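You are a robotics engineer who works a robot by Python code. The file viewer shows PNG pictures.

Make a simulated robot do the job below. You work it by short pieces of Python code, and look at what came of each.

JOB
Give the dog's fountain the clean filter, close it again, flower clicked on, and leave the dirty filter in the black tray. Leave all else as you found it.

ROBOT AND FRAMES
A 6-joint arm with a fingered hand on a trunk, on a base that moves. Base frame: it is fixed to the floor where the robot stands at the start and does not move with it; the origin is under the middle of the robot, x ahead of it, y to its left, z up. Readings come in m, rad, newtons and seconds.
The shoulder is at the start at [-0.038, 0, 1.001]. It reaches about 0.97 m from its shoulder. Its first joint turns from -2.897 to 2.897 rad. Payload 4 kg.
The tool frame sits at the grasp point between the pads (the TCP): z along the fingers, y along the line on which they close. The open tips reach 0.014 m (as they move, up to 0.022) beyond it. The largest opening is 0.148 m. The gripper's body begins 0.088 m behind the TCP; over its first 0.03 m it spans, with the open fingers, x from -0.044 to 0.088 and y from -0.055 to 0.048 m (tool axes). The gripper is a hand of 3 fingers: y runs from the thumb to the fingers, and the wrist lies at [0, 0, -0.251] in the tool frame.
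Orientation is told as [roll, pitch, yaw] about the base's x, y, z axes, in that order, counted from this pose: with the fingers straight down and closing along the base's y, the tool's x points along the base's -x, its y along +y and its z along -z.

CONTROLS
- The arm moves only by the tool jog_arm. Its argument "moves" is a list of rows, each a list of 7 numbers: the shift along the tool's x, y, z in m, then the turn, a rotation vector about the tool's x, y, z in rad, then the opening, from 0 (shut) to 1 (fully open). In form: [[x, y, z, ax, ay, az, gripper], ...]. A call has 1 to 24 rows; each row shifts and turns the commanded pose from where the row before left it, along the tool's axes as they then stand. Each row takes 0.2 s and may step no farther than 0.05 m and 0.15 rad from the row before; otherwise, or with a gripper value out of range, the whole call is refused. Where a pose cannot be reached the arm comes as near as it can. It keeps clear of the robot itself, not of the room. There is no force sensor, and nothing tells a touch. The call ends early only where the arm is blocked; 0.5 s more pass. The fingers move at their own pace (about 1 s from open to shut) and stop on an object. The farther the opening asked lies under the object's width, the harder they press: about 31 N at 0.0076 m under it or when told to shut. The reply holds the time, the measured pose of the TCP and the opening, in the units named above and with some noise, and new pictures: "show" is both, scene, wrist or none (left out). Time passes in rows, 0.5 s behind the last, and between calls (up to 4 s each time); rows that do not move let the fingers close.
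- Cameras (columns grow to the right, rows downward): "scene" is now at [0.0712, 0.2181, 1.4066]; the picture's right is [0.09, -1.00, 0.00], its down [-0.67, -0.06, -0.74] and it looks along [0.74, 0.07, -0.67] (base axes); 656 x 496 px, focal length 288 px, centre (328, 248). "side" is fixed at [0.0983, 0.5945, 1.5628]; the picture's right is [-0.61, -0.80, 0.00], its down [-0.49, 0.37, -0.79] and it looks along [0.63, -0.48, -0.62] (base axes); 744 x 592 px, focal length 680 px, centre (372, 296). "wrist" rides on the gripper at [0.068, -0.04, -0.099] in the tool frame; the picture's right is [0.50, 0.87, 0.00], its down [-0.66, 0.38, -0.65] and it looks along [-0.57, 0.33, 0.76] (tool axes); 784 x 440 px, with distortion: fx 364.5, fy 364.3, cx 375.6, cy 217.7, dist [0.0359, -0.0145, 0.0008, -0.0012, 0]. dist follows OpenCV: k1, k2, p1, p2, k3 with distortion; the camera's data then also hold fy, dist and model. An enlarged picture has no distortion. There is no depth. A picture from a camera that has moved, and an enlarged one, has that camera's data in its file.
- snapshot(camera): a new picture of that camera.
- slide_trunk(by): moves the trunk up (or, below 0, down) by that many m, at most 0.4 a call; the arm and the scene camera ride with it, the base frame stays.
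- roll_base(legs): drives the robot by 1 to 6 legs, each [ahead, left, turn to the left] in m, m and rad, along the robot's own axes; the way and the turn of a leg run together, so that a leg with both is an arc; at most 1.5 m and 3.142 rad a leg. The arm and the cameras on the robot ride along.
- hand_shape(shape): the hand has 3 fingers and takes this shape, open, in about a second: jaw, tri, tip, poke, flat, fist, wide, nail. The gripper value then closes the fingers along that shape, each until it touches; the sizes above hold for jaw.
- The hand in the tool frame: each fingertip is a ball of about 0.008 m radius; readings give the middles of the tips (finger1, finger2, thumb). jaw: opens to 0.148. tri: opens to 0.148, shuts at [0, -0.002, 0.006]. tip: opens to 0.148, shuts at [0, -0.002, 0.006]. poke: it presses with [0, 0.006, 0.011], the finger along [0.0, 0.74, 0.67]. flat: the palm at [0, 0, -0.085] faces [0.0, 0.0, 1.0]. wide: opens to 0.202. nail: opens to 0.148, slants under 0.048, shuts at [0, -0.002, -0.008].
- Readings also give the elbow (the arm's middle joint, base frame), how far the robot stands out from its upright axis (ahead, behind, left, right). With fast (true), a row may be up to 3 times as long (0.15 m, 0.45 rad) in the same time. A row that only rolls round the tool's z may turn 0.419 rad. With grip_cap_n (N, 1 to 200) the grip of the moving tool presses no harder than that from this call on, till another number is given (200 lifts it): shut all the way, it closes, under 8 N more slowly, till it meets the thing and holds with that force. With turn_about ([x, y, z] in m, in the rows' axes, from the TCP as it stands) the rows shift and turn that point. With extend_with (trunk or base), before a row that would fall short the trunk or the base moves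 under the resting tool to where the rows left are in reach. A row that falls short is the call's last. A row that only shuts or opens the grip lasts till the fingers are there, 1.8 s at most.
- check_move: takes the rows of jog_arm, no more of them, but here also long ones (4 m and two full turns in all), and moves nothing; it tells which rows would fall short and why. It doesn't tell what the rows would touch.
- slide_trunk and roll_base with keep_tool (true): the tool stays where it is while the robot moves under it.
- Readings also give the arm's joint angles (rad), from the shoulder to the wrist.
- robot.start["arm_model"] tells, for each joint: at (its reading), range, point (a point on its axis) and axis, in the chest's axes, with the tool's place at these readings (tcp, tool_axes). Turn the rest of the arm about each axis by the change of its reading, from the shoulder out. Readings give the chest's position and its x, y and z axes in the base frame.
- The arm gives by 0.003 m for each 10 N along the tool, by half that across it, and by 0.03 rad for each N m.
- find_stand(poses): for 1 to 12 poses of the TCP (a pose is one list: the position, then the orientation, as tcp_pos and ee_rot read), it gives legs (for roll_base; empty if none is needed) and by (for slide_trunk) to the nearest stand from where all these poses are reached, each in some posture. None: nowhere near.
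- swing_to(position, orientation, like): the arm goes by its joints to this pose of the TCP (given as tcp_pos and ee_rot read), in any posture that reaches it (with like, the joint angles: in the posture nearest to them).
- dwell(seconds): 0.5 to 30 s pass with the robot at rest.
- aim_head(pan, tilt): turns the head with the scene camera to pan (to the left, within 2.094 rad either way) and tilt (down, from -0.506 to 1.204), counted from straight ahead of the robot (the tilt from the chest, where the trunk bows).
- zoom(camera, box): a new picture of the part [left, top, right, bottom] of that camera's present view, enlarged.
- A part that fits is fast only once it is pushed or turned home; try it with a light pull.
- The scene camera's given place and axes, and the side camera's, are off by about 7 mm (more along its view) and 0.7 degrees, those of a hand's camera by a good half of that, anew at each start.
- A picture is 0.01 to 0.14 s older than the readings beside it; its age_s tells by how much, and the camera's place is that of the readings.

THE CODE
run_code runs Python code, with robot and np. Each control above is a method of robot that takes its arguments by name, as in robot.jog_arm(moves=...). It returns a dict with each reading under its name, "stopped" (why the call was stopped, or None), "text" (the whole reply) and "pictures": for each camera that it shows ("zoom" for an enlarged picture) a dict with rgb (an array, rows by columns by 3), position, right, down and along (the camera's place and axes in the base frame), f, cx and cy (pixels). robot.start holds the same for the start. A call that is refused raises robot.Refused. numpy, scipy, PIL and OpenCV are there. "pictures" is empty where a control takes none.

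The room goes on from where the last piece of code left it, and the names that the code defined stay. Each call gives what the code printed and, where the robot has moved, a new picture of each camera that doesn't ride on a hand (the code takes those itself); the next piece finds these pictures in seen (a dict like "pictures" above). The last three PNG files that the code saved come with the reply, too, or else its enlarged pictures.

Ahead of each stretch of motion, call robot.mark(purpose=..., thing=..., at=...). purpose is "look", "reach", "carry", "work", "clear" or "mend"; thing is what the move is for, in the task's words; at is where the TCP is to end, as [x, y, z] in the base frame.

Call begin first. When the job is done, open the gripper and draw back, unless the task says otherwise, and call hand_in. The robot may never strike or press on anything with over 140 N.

Request:
begin()

```text
The code runs in /workdir/runs/start0.
t: 0.0
tcp_pos: [0.345, -0.0157, 1.0383]
ee_rot: [0.0, 0.001, -0.001]
gripper_width: 0.1477
shape: jaw
fingertips: [[0.0714, 0.0409, 0.0058], [-0.0708, 0.0416, 0.0055], [0.0004, -0.0818, 0.0059]]
joint angles: [0.052, -0.175, 0.0, 1.906, 0.01, 1.213, -1.625]
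elbow: [0.0067, -0.0004, 1.3732]
trunk travel left (down, up): [-0.15, 0.167]
robot x, y, heading: [-0.0012, 0.0002, 0.001]
stands out: [0.428, 0.316, 0.33, 0.26]
chest position: [-0.0665, -0.0002, 1.0068]
chest axes: [[0.9806, 0.0, -0.196], [0.0, 1.0, 0.0], [0.196, 0.0, 0.9806]]
head pan, tilt: [0.091, 0.733]
at 0 s; pictures: scene, side
```

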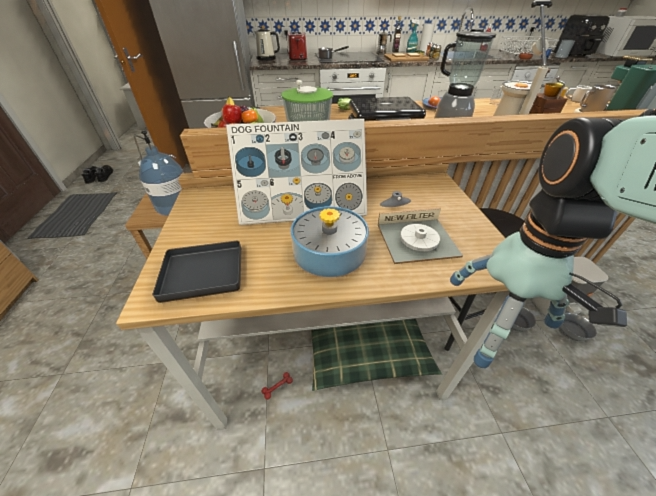

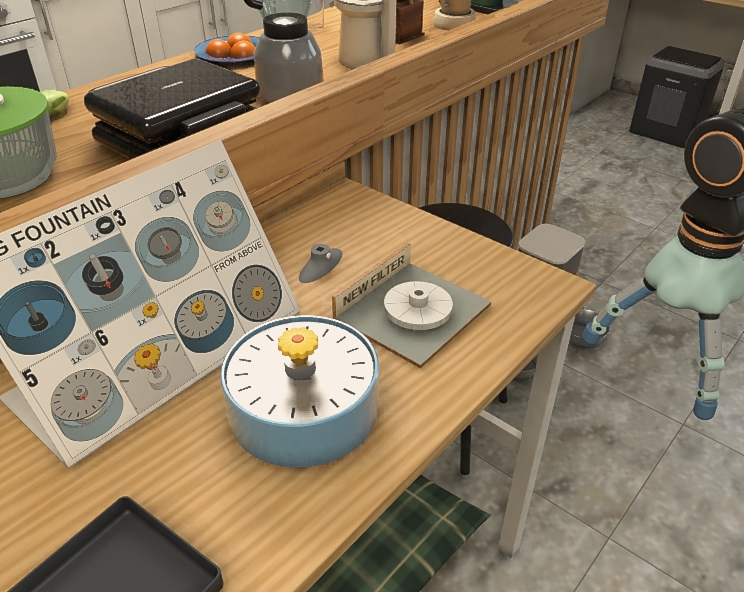

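```python
from PIL import Image
import json
def sv(p,name,scale=1):
    im=Image.fromarray(p['rgb'])
    if scale!=1: im=im.resize((int(im.width*scale),int(im.height*scale)),Image.LANCZOS)
    im.save(name)
r=robot.zoom(camera='scene',box=[220,115,375,230]); sv(r['pictures']['zoom'],'a.png',1.5)
print({k:v for k,v in r['pictures']['zoom'].items() if k!='rgb'}, r['pictures']['zoom']['rgb'].shape)
r=robot.zoom(camera='side',box=[0,200,160,350]); sv(r['pictures']['zoom'],'b.png',1.3)
r=robot.zoom(camera='side',box=[130,160,300,340]); sv(r['pictures']['zoom'],'c.png',1.3)
print(robot.start.keys()); print(robot.start['arm_model']); print(robot.start['text'])
```

```text
{'position': array([0.0712, 0.2181, 1.4066]), 'right': array([ 0.0902, -0.9959,  0.    ]), 'down': array([-0.6668, -0.0604, -0.7428]), 'along': array([ 0.7398,  0.067 , -0.6695]), 'f': 1220.9, 'cx': 457.1, 'cy': 567.5, 'age_s': 0.035} (496, 656, 3)
dict_keys(['stopped', 'text', 't', 'tcp_pos', 'ee_rot', 'gripper_width', 'shape', 'fingertips', 'joint angles', 'elbow', 'trunk travel left (down, up)', 'robot x, y, heading', 'stands out', 'chest position', 'chest axes', 'head pan, tilt', 'pictures', 'arm_model'])
{'at': [0.05166, -0.17523, 0.0, 1.90607, 0.01082, 1.2137, -1.62508], 'range': [[-2.86234, 2.86234], [-1.46608, 2.05949], [0.0, 0.0], [0.03491, 2.56563], [-2.86234, 2.86234], [-2.00713, 2.00713], [-3.00197, 3.00197]], 'point': [[0.03, 0.0, -0.1675], [0.03, 0.0, 0.0], [0.0104, 0.001, 0.1106], [0.0022, 0.0014, 0.3753], [0.1173, -0.0045, 0.3952], [0.349, -0.0165, 0.3578], [0.3627, -0.0165, 0.2891]], 'axis': [[0.0, 0.0, -1.0], [0.0516, 0.9987, 0.0], [0.0, 0.0, 0.0], [0.0516, 0.9987, 0.0], [0.9859, -0.0509, -0.1593], [0.0533, 0.9985, 0.0107], [0.1961, 0.0, -0.9806]], 'slides': [False, False, False, False, False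, False, False], 'tcp': [0.3981, -0.0165, 0.1119], 'tool_axes': [[-0.9806, 0.0001, -0.1961], [0.0001, 1.0, 0.0], [0.1961, 0.0, -0.9806]]}
t: 0.0
tcp_pos: [0.345, -0.0157, 1.0383]
ee_rot: [0.0, 0.001, -0.001]
gripper_width: 0.1477
shape: jaw
fingertips: [[0.0714, 0.0409, 0.0058], [-0.0708, 0.0416, 0.0055], [0.0004, -0.0818, 0.0059]]
joint angles: [0.052, -0.175, 0.0, 1.906, 0.01, 1.213, -1.625]
elbow: [0.0067, -0.0004, 1.3732]
trunk travel left (down, up): [-0.15, 0.167]
robot x, y, heading: [-0.0012, 0.0002, 0.001]
stands out: [0.428, 0.316, 0.33, 0.26]
chest position: [-0.0665, -0.0002, 1.0068]
chest axes: [[0.9806, 0.0, -0.196], [0.0, 1.0, 0.0], [0.196, 0.0, 0.9806]]
head pan, tilt: [0.091, 0.733]
at 0 s; pictures: a.png, b.png, c.png
```

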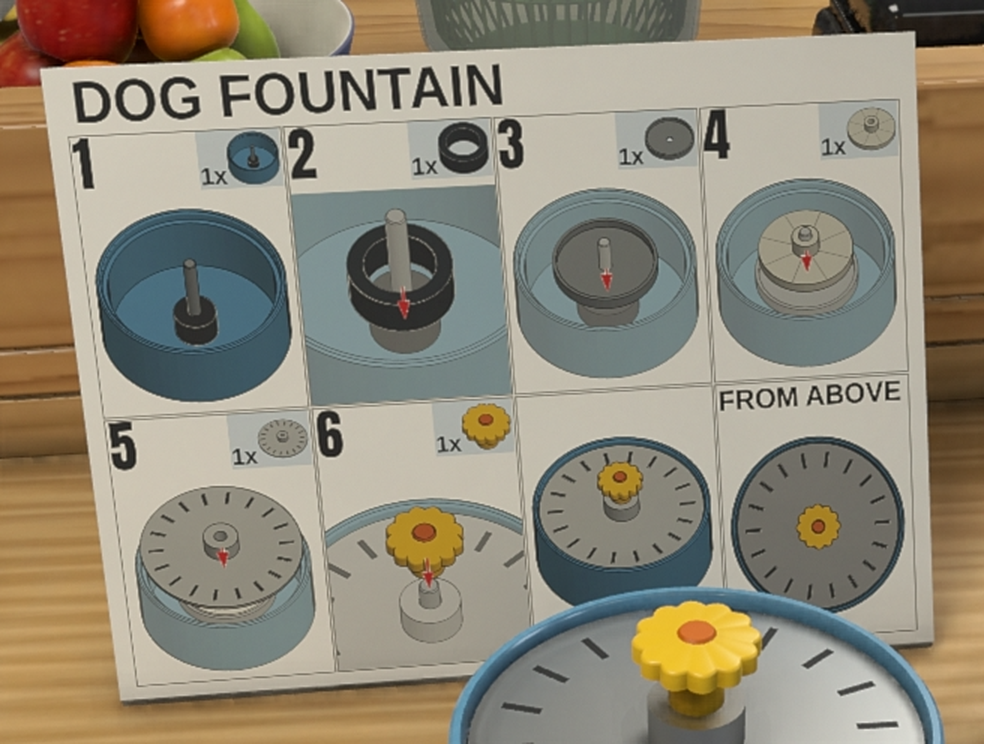

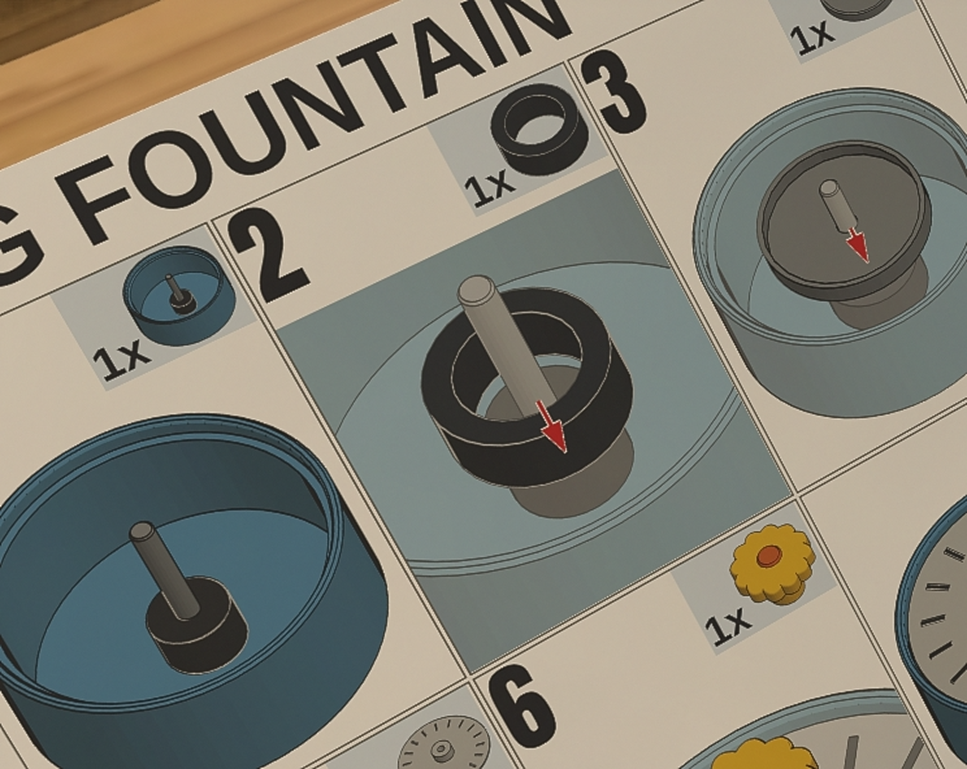

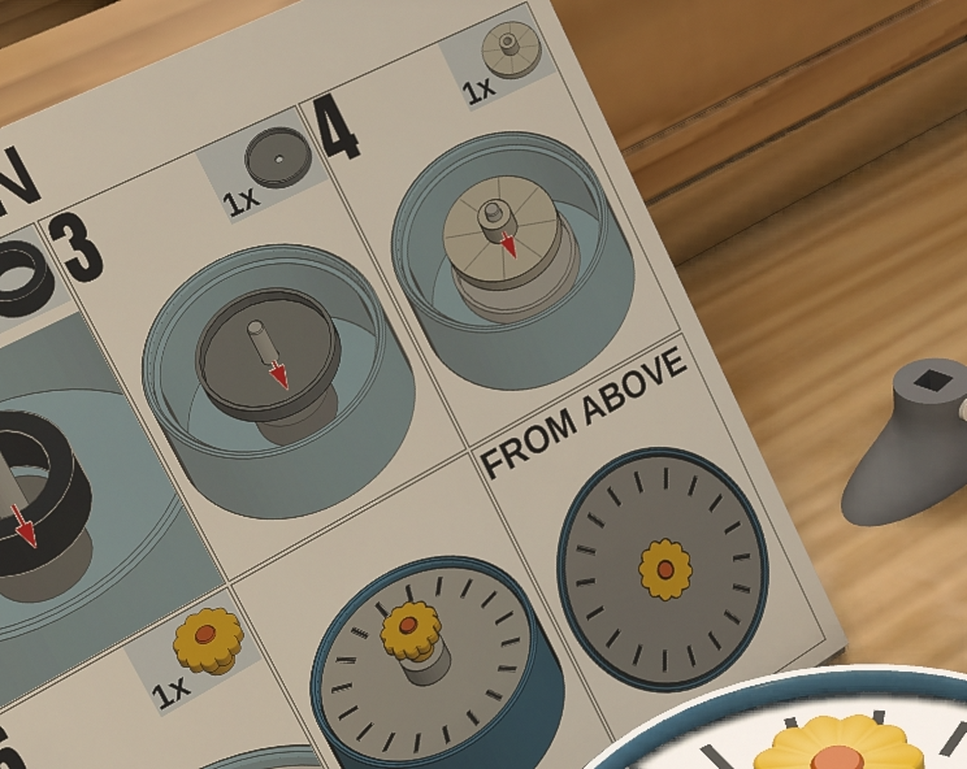

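```python
Z={}
def zm(cam,box,key,name=None,scale=1):
    r=robot.zoom(camera=cam,box=box); p=r['pictures']['zoom']; Z[key]=p
    if name: sv(p,name,scale)
    return p
zm('scene',[275,195,385,280],'sc_f','a.png',1.5)
zm('side',[205,305,400,470],'si_f','b.png',1.3)
zm('side',[325,235,500,370],'si_n','c.png',1.3)
```

```text
at 0 s; pictures: a.png, b.png, c.png
```

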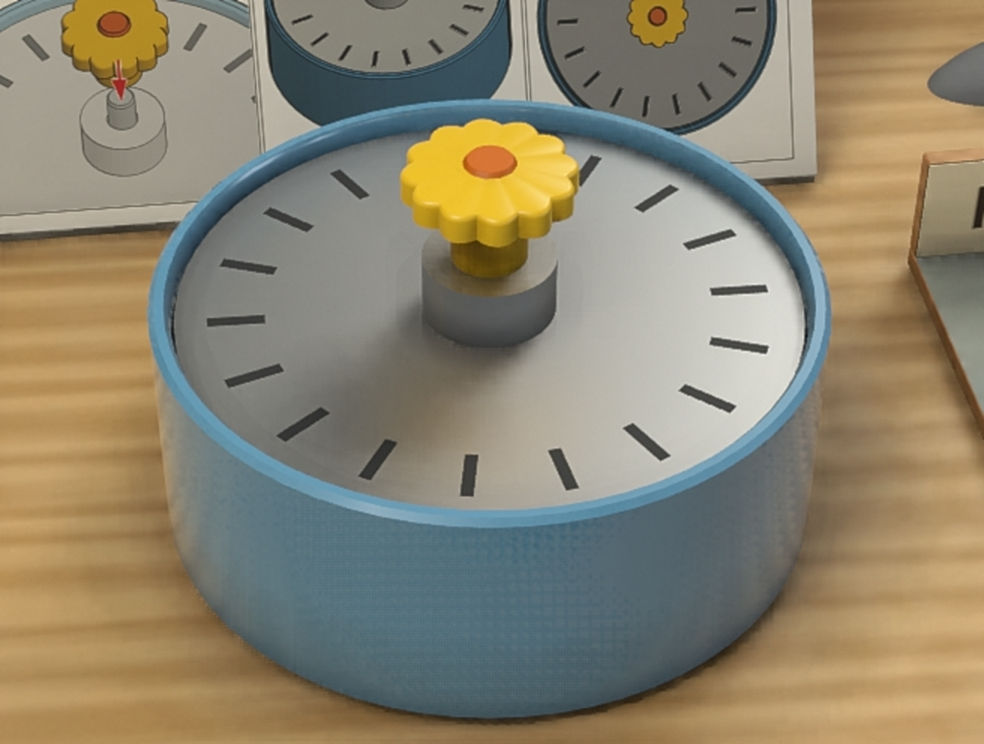

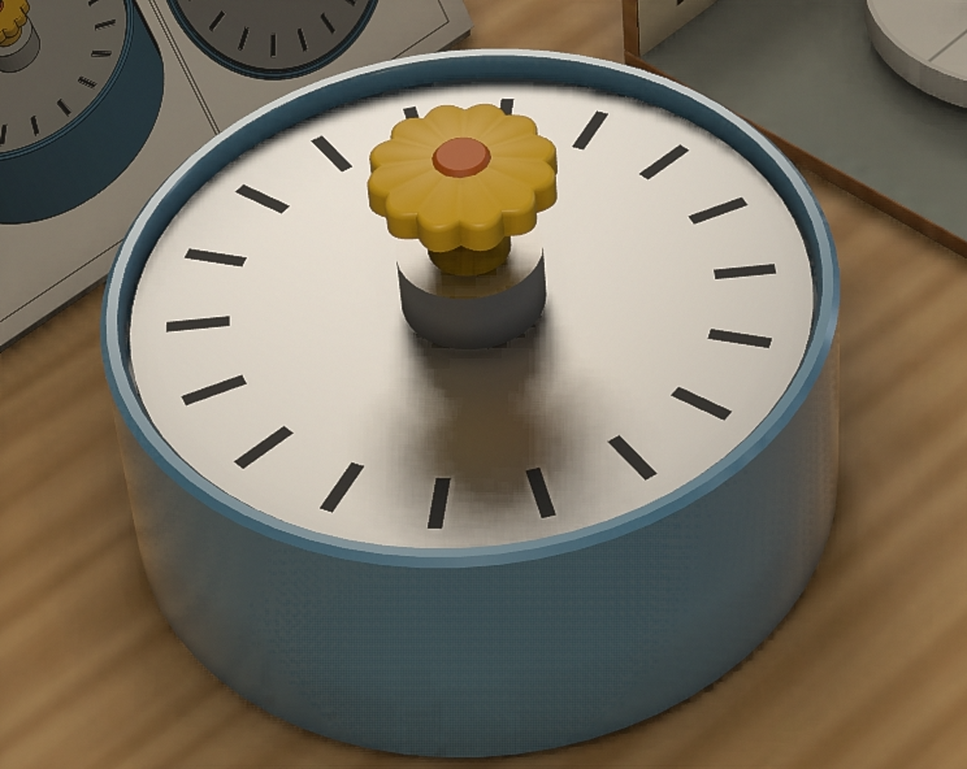

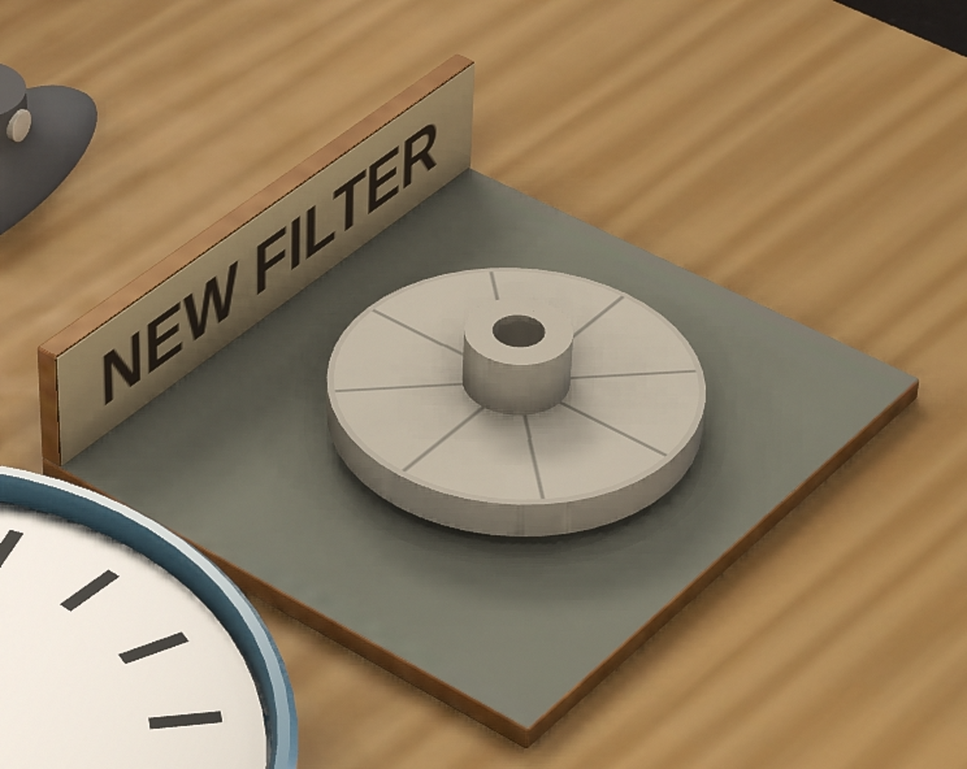

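```python
zm('scene',[370,185,480,268],'sc_n','a.png',1.5)
zm('scene',[140,225,260,315],'sc_t','b.png',1.5)
zm('side',[0,440,240,592],'si_t','c.png',1.3)
```

```text
at 0 s; pictures: a.png, b.png, c.png
```

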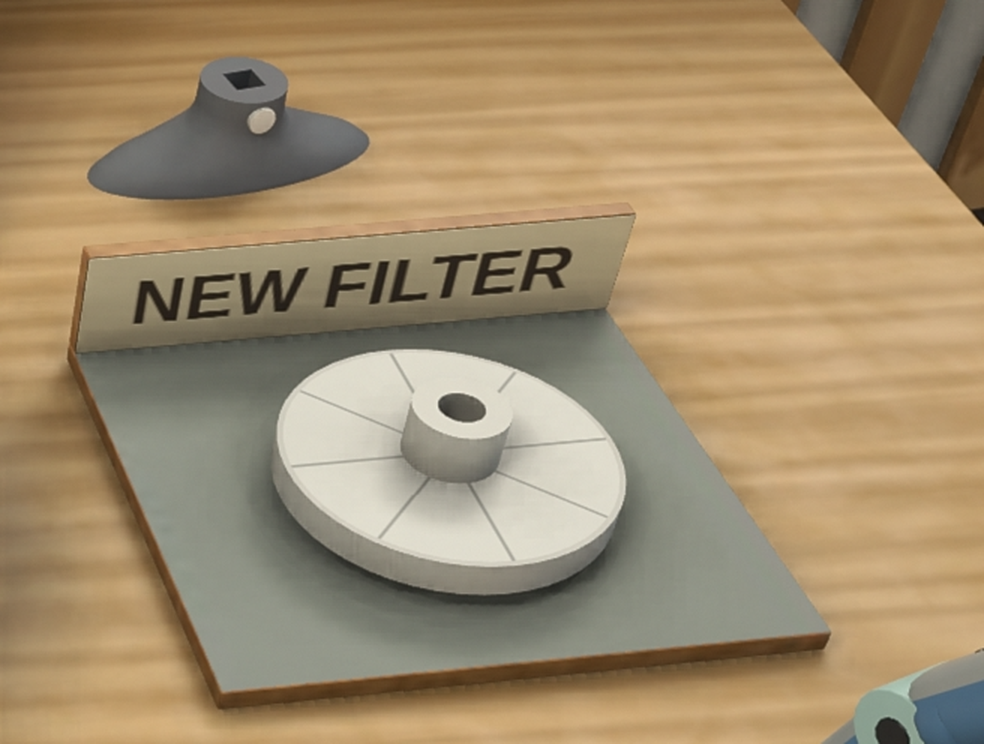

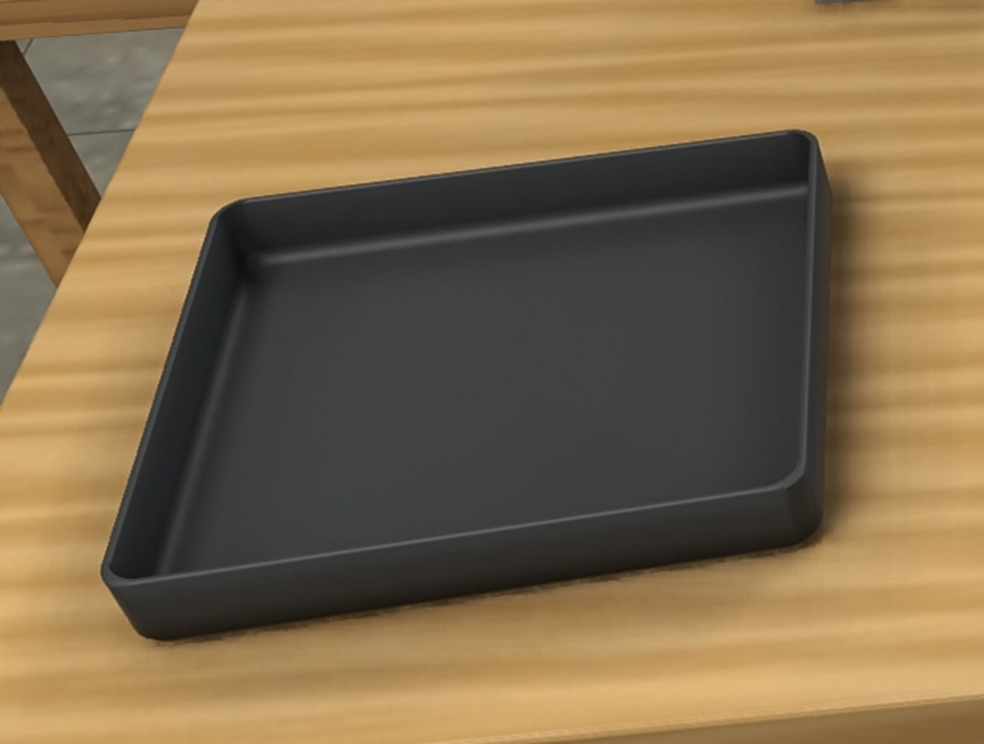

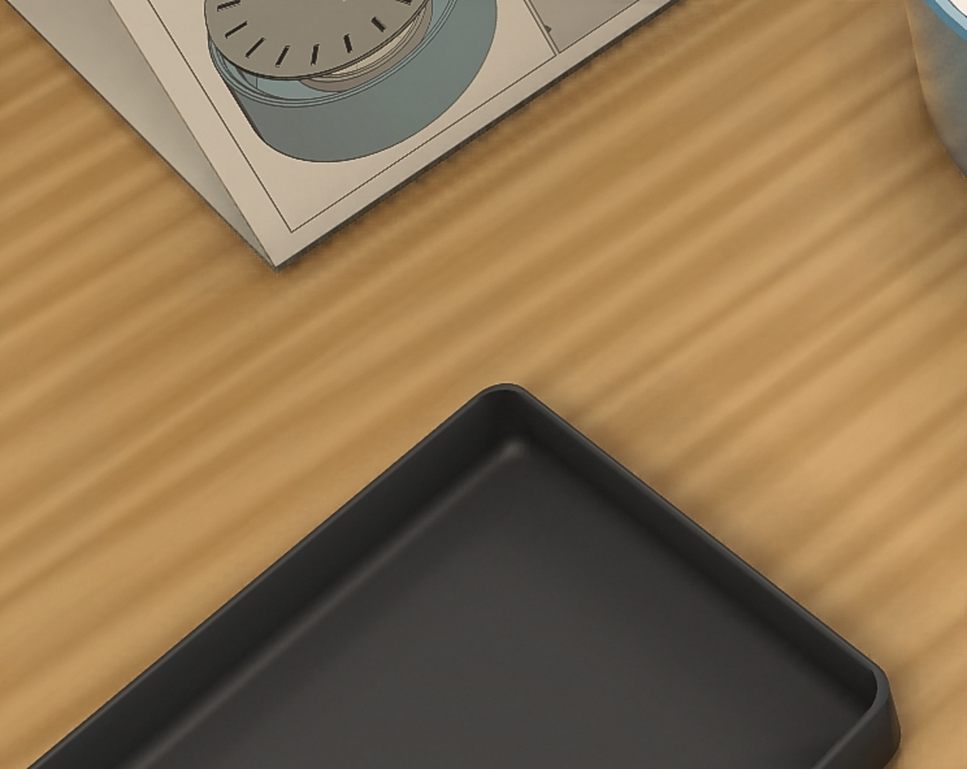

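```python
def ray(p,u,v):
    d=np.array(p['along'])+np.array(p['right'])*(u-p['cx'])/p['f']+np.array(p['down'])*(v-p['cy'])/p.get('fy',p['f'])
    return np.array(p['position'],float), d/np.linalg.norm(d)
def tri(*rays):
    A=np.zeros((3,3));b=np.zeros(3)
    for o,d in rays:
        M=np.eye(3)-np.outer(d,d);A+=M;b+=M@o
    x=np.linalg.solve(A,b)
    return x,[np.linalg.norm(np.cross(x-o,d)) for o,d in rays]
def onz(r,z):
    o,d=r; return o+d*(z-o[2])/d[2]
def proj(p,X):
    X=np.asarray(X,float)-np.array(p['position'])
    z=X@np.array(p['along'])
    return np.stack([p['cx']+p['f']*(X@np.array(p['right']))/z,p['cy']+p.get('fy',p['f'])*(X@np.array(p['down']))/z],-1)
np.set_printoptions(precision=4,suppress=True)
def T(k1,a,k2,b):
    return tri(ray(Z[k1],a[0]/1.5,a[1]/1.5),ray(Z[k2],b[0]/1.3,b[1]/1.3))
print('flower top',T('sc_f',(490,160),'si_f',(461.5,155)))
print('filter hole',T('sc_n',(462,407),'si_n',(518,330)))
print('mat corner NL',T('sc_n',(222,693),'si_n',(527,730)))
print('mat corner NL bot',T('sc_n',(222,708),'si_n',(526,747)))
print('mat corner NR',T('sc_n',(830,632),'si_n',(918,380)))
print('mat corner NR bot',T('sc_n',(825,648),'si_n',(917,396)))
print('sign TR',T('sc_n',(635,213),'si_n',(474,63)))
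print('sign TL',T('sc_n',(90,259),'si_n',(57,356)))
print('sign BR',T('sc_n',(607,309),'si_n',(471,168)))
print('tray far right',T('sc_t',(808,133),'si_t',(505,385)))
print('tray near right',T('sc_t',(797,482),'si_t',(885,680)))
```

```text
flower top (array([0.6868, 0.269 , 0.9721]), [np.float64(0.0005511233760015548), np.float64(0.0005511233760015667)])
filter hole (array([0.7455, 0.0075, 0.8881]), [np.float64(0.0011671557025626225), np.float64(0.0011671557025625411)])
mat corner NL (array([0.6464, 0.0862, 0.8487]), [np.float64(0.0005859144640025527), np.float64(0.0005859144640026208)])
mat corner NL bot (array([0.6478, 0.0849, 0.8406]), [np.float64(0.00041965328145614943), np.float64(0.0004196532814560107)])
mat corner NR (array([ 0.6878, -0.1046,  0.8522]), [np.float64(0.00105855244828902), np.float64(0.0010585524482888673)])
mat corner NR bot (array([ 0.6877, -0.1051,  0.8455]), [np.float64(0.0012064164570433117), np.float64(0.0012064164570430645)])
sign TR (array([ 0.8561, -0.0676,  0.8929]), [np.float64(0.0013096941857412162), np.float64(0.0013096941857410566)])
sign TL (array([0.8147, 0.1237, 0.8902]), [np.float64(0.0013291397277037185), np.float64(0.0013291397277038358)])
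sign BR (array([ 0.8563, -0.0684,  0.8512]), [np.float64(0.001368334736022377), np.float64(0.001368334736022188)])
tray far right (array([0.674 , 0.5305, 0.8676]), [np.float64(6.790131433238037e-05), np.float64(6.790131433212471e-05)])
tray near right (array([0.5205, 0.4838, 0.8648]), [np.float64(0.0007928640678314596), np.float64(0.0007928640678312778)])
at 0 s; pictures: none, as the robot has not moved
```

```python
zm('scene',[305,200,355,240],'sc_fl','a.png',1.5)
zm('side',[255,318,345,388],'si_fl','b.png',1.3)
zm('scene',[268,175,310,222],'card6','c.png',1.5)
for k in ['sc_fl','si_fl']: print(Z[k]['f'],Z[k]['cx'],Z[k]['cy'])
```

```text
3577.0 303.2 595.2
5621.4 967.2 -175.2
at 0 s; pictures: a.png, b.png, c.png
```

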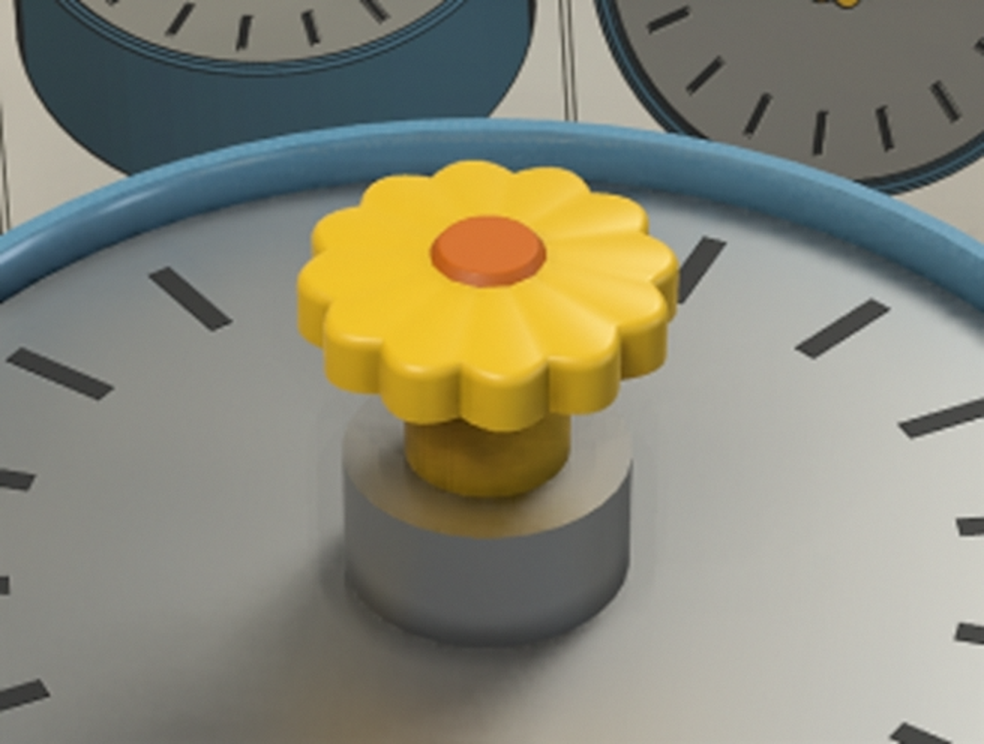

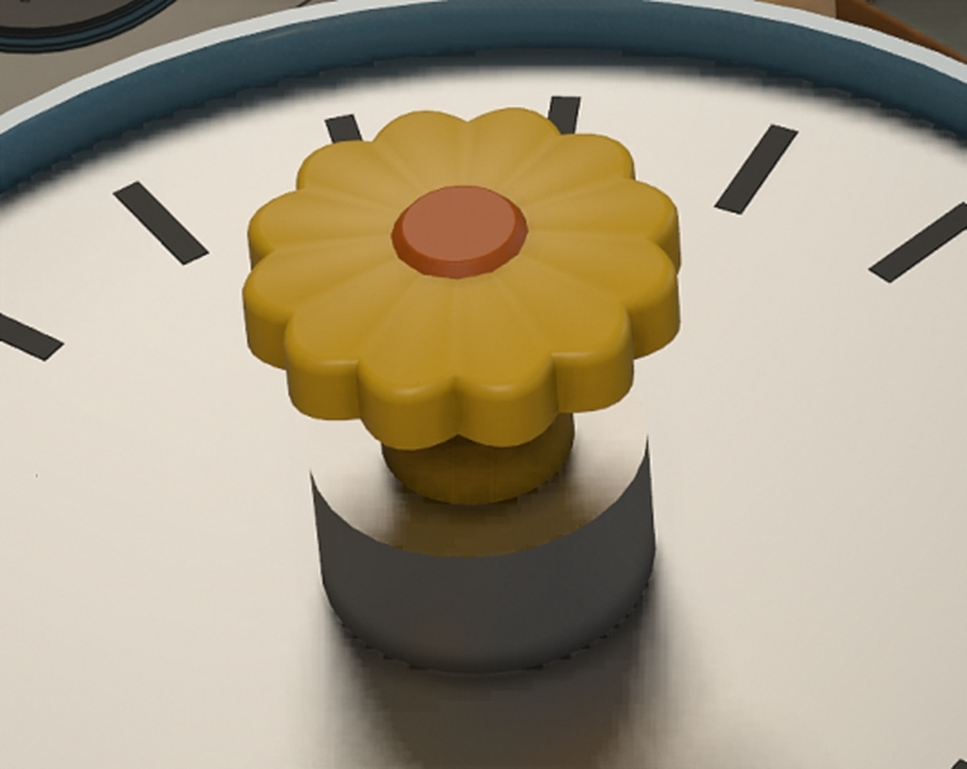

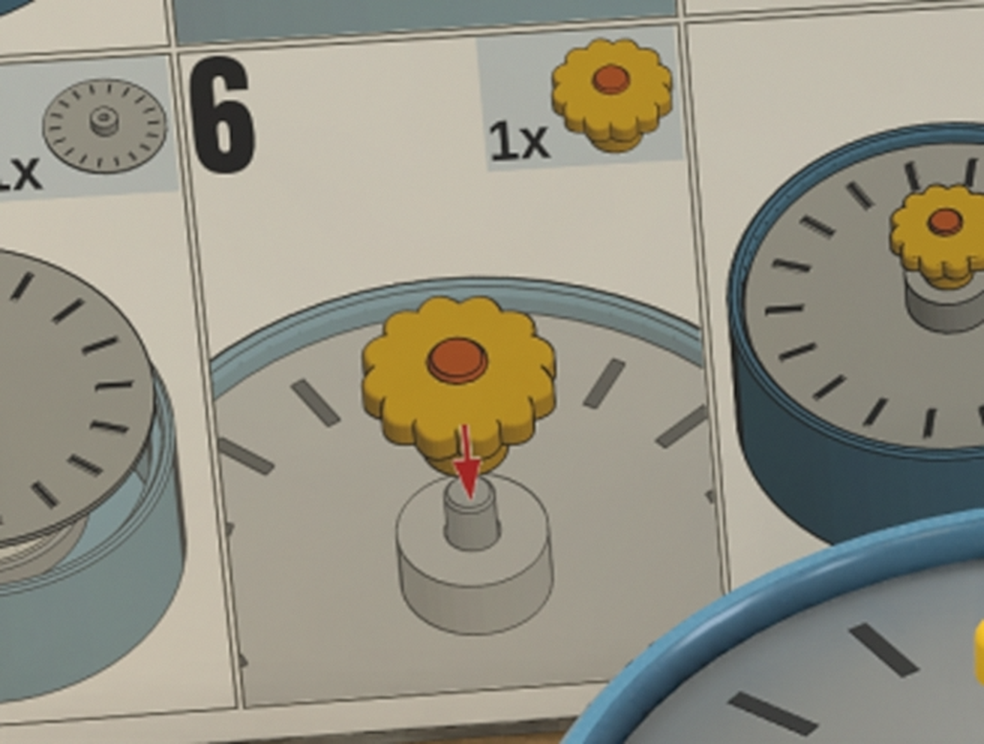

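```python
from scipy.optimize import least_squares
SC={'sc':1.5,'si':1.3}
def fitc(obs,x0,fix=None):
    # obs: list of (key, scale, pts)
    def full(x):
        y=np.array(x0,float); idx=[i for i in range(4) if not(fix and i in fix)]
        y[idx]=x; return y
    idx=[i for i in range(4) if not(fix and i in fix)]
    def res(x):
        x=full(x); out=[]
        for k,s,pts in obs:
            for u,v in pts:
                P=onz(ray(Z[k],u/s,v/s),x[2]); out.append(np.hypot(P[0]-x[0],P[1]-x[1])-x[3])
        return np.array(out)*1000
    s=least_squares(res,np.array(x0,float)[idx],x_scale=0.001)
    return full(s.x),np.round(np.sqrt(np.mean(s.fun**2)),2)
print('flower top',T('sc_fl',(488,244),'si_fl',(459,223)))
print('rim',fitc([('sc_f',1.5,[(149,313),(831,315),(490,99),(490,527),(200,440),(780,437),(250,158),(720,150)]),('si_f',1.3,[(101,315),(840,290),(490,49),(450,568),(200,135),(760,125),(200,493),(740,474)])],[.687,.269,.92,.1]))
print('knobtop',fitc([('sc_fl',1.5,[(343,460),(632,458),(488,537),(400,519),(580,517)]),('si_fl',1.3,[(310,465),(647,440),(470,557),(370,532),(590,523)])],[.687,.269,.94,.02]))
print('knobbot',fitc([('sc_fl',1.5,[(345,565),(630,565),(488,645),(400,627),(580,624)]),('si_fl',1.3,[(322,580),(655,550),(480,673),(380,650),(600,636)])],[.687,.269,.92,.02]))
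print('stembot',fitc([('sc_fl',1.5,[(405,452),(570,450),(488,497),(440,487),(540,485)]),('si_fl',1.3,[(382,452),(574,432),(475,504),(420,491),(540,486)])],[.687,.269,.94,.012]))
print('petal top',fitc([('sc_fl',1.5,[(298,290),(678,265),(475,160),(505,378),(420,372),(590,364),(345,338),(560,167)]),('si_fl',1.3,[(243,292),(679,215),(425,110),(520,108),(405,394),(505,392),(320,365),(610,352),(600,135)])],[.687,.269,.966,.027]))
print('petal bot',fitc([('sc_fl',1.5,[(505,431),(420,423),(590,414),(345,390),(655,372),(302,335)]),('si_fl',1.3,[(410,449),(510,446),(320,418),(610,406),(665,350),(258,357)])],[.687,.269,.956,.027]))
print('bowl bot',fitc([('sc_f',1.5,[(490,717),(300,680),(690,672),(200,595),(785,580)]),('si_f',1.3,[(450,757),(250,704),(700,688),(165,620),(800,592)])],[.687,.269,.845,.1]))
print('filter top',fitc([('sc_n',1.5,[(277,432),(626,480),(420,349),(490,566),(350,526),(570,404),(320,366)]),('si_n',1.3,[(328,385),(705,390),(515,268),(520,504),(400,475),(650,465),(400,292),(640,297)])],[.745,.007,.868,.06]))
print('filter bot',fitc([('sc_n',1.5,[(490,595),(350,557),(580,572),(290,507)]),('si_n',1.3,[(520,536),(400,506),(650,497),(345,460)])],[.745,.007,.855,.06]))
print('hub top',fitc([('sc_n',1.5,[(412,403),(513,412),(465,438),(460,379)]),('si_n',1.3,[(464,331),(573,331),(518,364),(518,298)])],[.745,.007,.888,.017]))
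print('hub hole',fitc([('sc_n',1.5,[(438,405),(486,409),(463,421),(460,393)]),('si_n',1.3,[(492,330),(545,331),(518,346),(518,314)])],[.745,.007,.888,.008]))
print('hub bot',fitc([('sc_n',1.5,[(402,447),(503,455),(455,482)]),('si_n',1.3,[(463,380),(571,380),(517,414)])],[.745,.007,.868,.017]))
```

```text
flower top (array([0.6868, 0.269 , 0.9726]), [np.float64(0.0005518932106455282), np.float64(0.0005518932106454606)])
rim (array([0.6875, 0.2685, 0.9219, 0.1071]), np.float64(1.61))
knobtop (array([0.6866, 0.2689, 0.9369, 0.0209]), np.float64(0.44))
knobbot (array([0.687 , 0.2689, 0.9169, 0.0209]), np.float64(0.33))
stembot (array([0.6868, 0.2688, 0.937 , 0.0118]), np.float64(0.46))
petal top (array([0.6868, 0.2686, 0.9685, 0.0266]), np.float64(0.6))
petal bot (array([0.687 , 0.2687, 0.9593, 0.0263]), np.float64(0.44))
bowl bot (array([0.6874, 0.2696, 0.8414, 0.1056]), np.float64(0.53))
filter top (array([0.7443, 0.0081, 0.8704, 0.0553]), np.float64(1.85))
filter bot (array([0.7487, 0.0049, 0.853 , 0.0545]), np.float64(1.11))
hub top (array([0.7457, 0.0068, 0.8874, 0.0159]), np.float64(1.41))
hub hole (array([0.7455, 0.007 , 0.888 , 0.0077]), np.float64(1.36))
hub bot (array([0.7451, 0.007 , 0.8698, 0.0161]), np.float64(0.81))
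at 0 s; pictures: none, as the robot has not moved
```

```python
import cv2
S0=robot.start['pictures']
def topview(p,z,x0=0.3,x1=1.2,y0=-0.4,y1=0.95,res=0.0014):
    xs=np.arange(x1,x0,-res); ys=np.arange(y1,y0,-res)
    X,Y=np.meshgrid(xs,ys,indexing='ij'); P=np.stack([X,Y,np.full_like(X,z)],-1)
    uv=proj(p,P).astype(np.float32)
    im=cv2.remap(p['rgb'],uv[...,0]-0.5,uv[...,1]-0.5,cv2.INTER_CUBIC).copy()
    for x in np.arange(np.ceil(x0*10)/10,x1,0.1):
        i=int((x1-x)/res); cv2.line(im,(0,i),(im.shape[1],i),(255,255,255),1); cv2.putText(im,'%.1f'%x,(2,i-2),0,0.45,(255,0,0),1)
    for y in np.arange(np.ceil(y0*10)/10,y1,0.1):
        j=int((y1-y)/res); cv2.line(im,(j,0),(j,im.shape[0]),(255,255,255),1); cv2.putText(im,'%.1f'%y,(j+2,12),0,0.45,(255,0,0),1)
    return im
p=zm('scene',[100,100,530,380],'sc_all')
Image.fromarray(topview(p,0.842)).save('a.png')
Image.fromarray(topview(S0['side'],0.842)).save('b.png')
sv(p,'c.png',1.5)
for uv in [(117,324),(510,281),(450,176),(182,189)]: print(onz(ray(S0['scene'],*uv),0.842))
poses=[[0.687,0.269,1.06,0,0,0],[0.687,0.269,0.90,0,0,0],[0.745,0.007,0.88,0,0,0],[0.745,0.007,1.0,0,0,0],[0.57,0.6,0.88,0,0,0],[0.57,0.6,1.0,0,0,0]]
print(robot.find_stand(poses=poses)['text'])
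```

```text
[0.3963 0.7268 0.842 ]
[ 0.6103 -0.2071  0.842 ]
[ 1.1725 -0.1773  0.842 ]
[0.9771 0.8544 0.842 ]
legs: [[0.3, 0.15, 0.0]]
by: 0.1
at 0 s; pictures: scene, side, a.png, b.png, c.png
```

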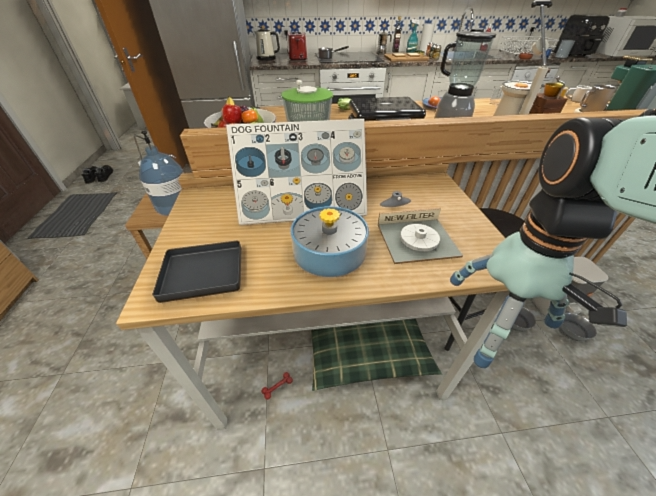

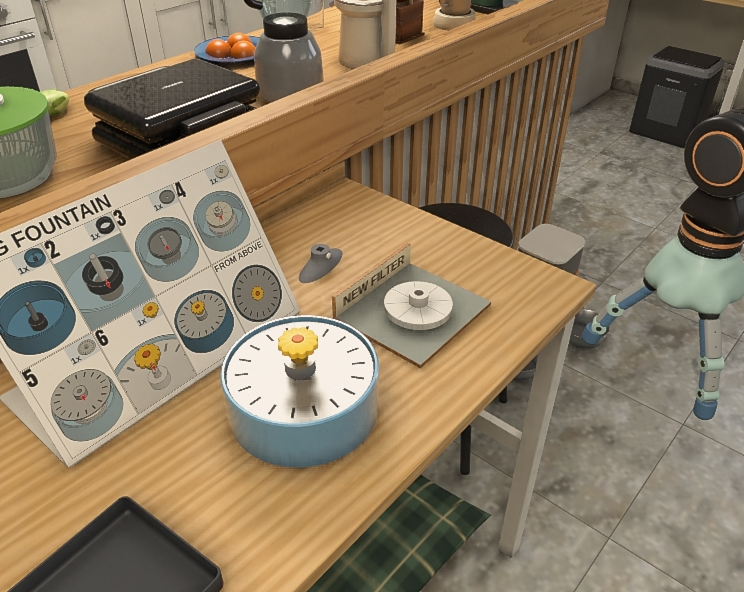

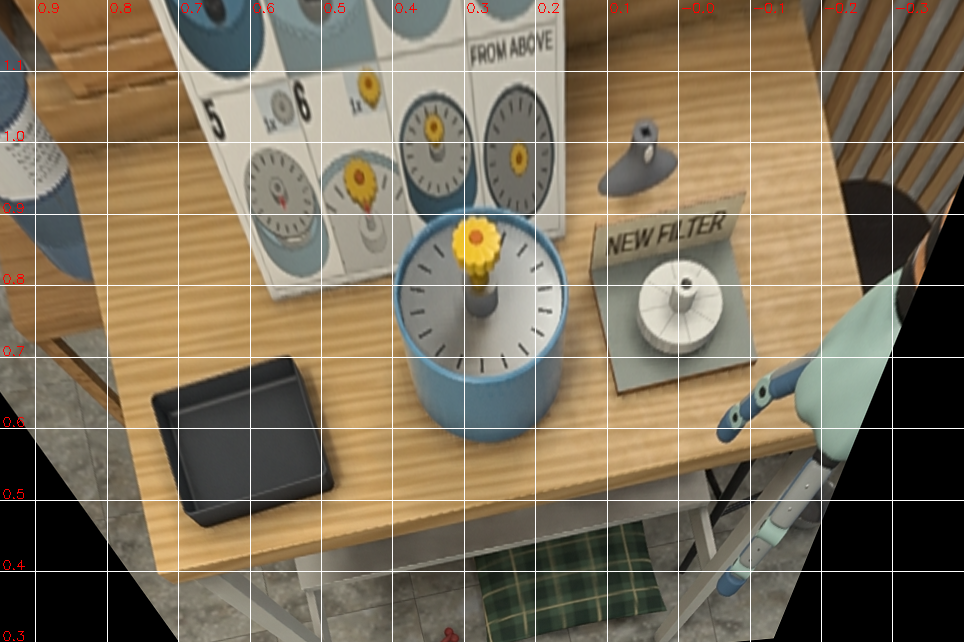

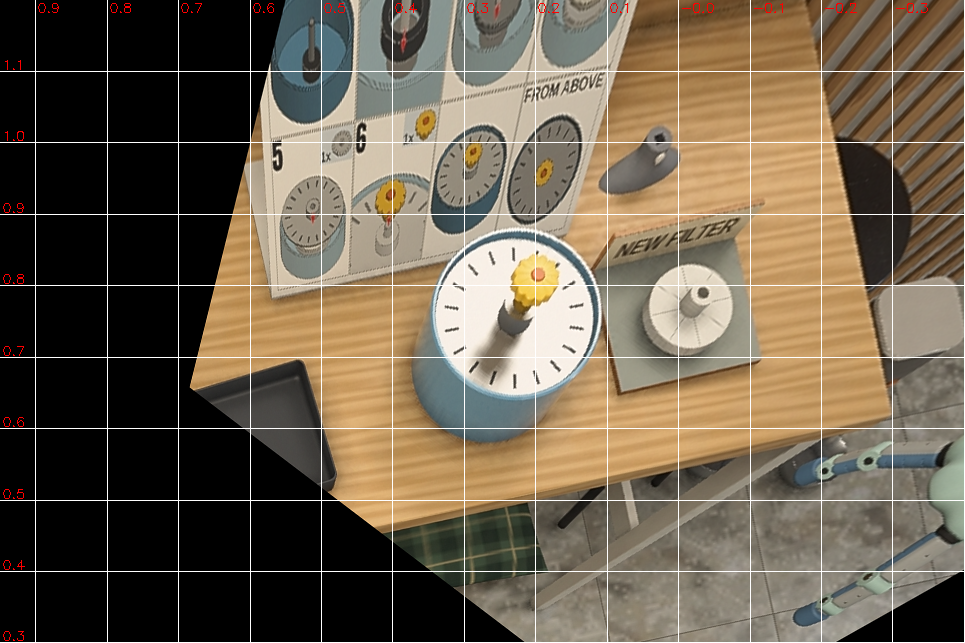

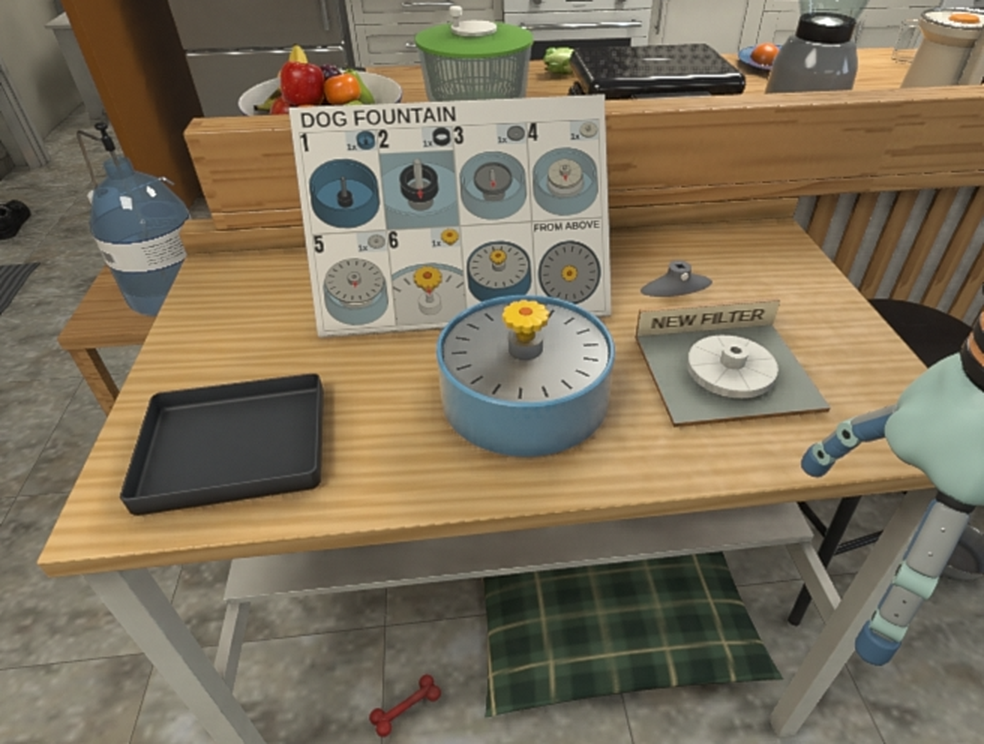

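```python
p=Z['sc_all']
for n,uv,z in [('pillow NL',(486,715),0.02),('pillow NR',(781,678),0.02),('bone a',(380,725),0.012),('bone b',(430,686),0.012),('leg R foot',(783,733),0.0)]:
    print(n,onz(ray(p,uv[0]/1.5,uv[1]/1.5),z))
print('legL foot',onz(ray(S0['scene'],222,428),0))
print('leg R foot side',onz(ray(S0['side'],508,556),0), 'pillow NR',onz(ray(S0['side'],490,514),0.02))
print('pillow NR tri',tri(ray(S0['side'],490,514),ray(p,781/1.5,678/1.5)))
print('rail at leg',tri(ray(S0['side'],519,440),ray(p,838/1.5,612/1.5)))
w=robot.snapshot(camera='wrist')['pictures']['wrist']; sv(w,'a.png',1.25); print({k:v for k,v in w.items() if k!='rgb'})
zm('scene',[420,200,656,400],'hand0','b.png',1.5)
zm('side',[540,200,744,440],'hand0s','c.png',1.3)
```

```text
pillow NL [0.6165 0.3402 0.02  ]
pillow NR [ 0.7478 -0.2712  0.02  ]
bone a [0.5809 0.5516 0.012 ]
bone b [0.6676 0.4662 0.012 ]
leg R foot [ 0.6436 -0.2599  0.    ]
legL foot [0.432  0.7088 0.    ]
leg R foot side [ 0.6417 -0.2466  0.    ] pillow NR [ 0.747  -0.2859  0.02  ]
pillow NR tri (array([ 0.7201, -0.2506,  0.0802]), [np.float64(0.0015780342149881897), np.float64(0.0015780342149883417)])
rail at leg (array([ 0.6823, -0.2527,  0.4005]), [np.float64(0.0008386234119051045), np.float64(0.0008386234119051037)])
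{'position': array([ 0.2769, -0.0555,  1.1386]), 'right': array([-0.4991,  0.8666, -0.0011]), 'down': array([0.6554, 0.3783, 0.6538]), 'along': array([ 0.567 ,  0.3256, -0.7566]), 'f': 364.5, 'cx': 375.6, 'cy': 217.7, 'fy': 364.3, 'dist': array([ 0.0359, -0.0145,  0.0008, -0.0012,  0.    ]), 'model': 'radial', 'age_s': 0.032}
at 0 s; pictures: a.png, b.png, c.png
```

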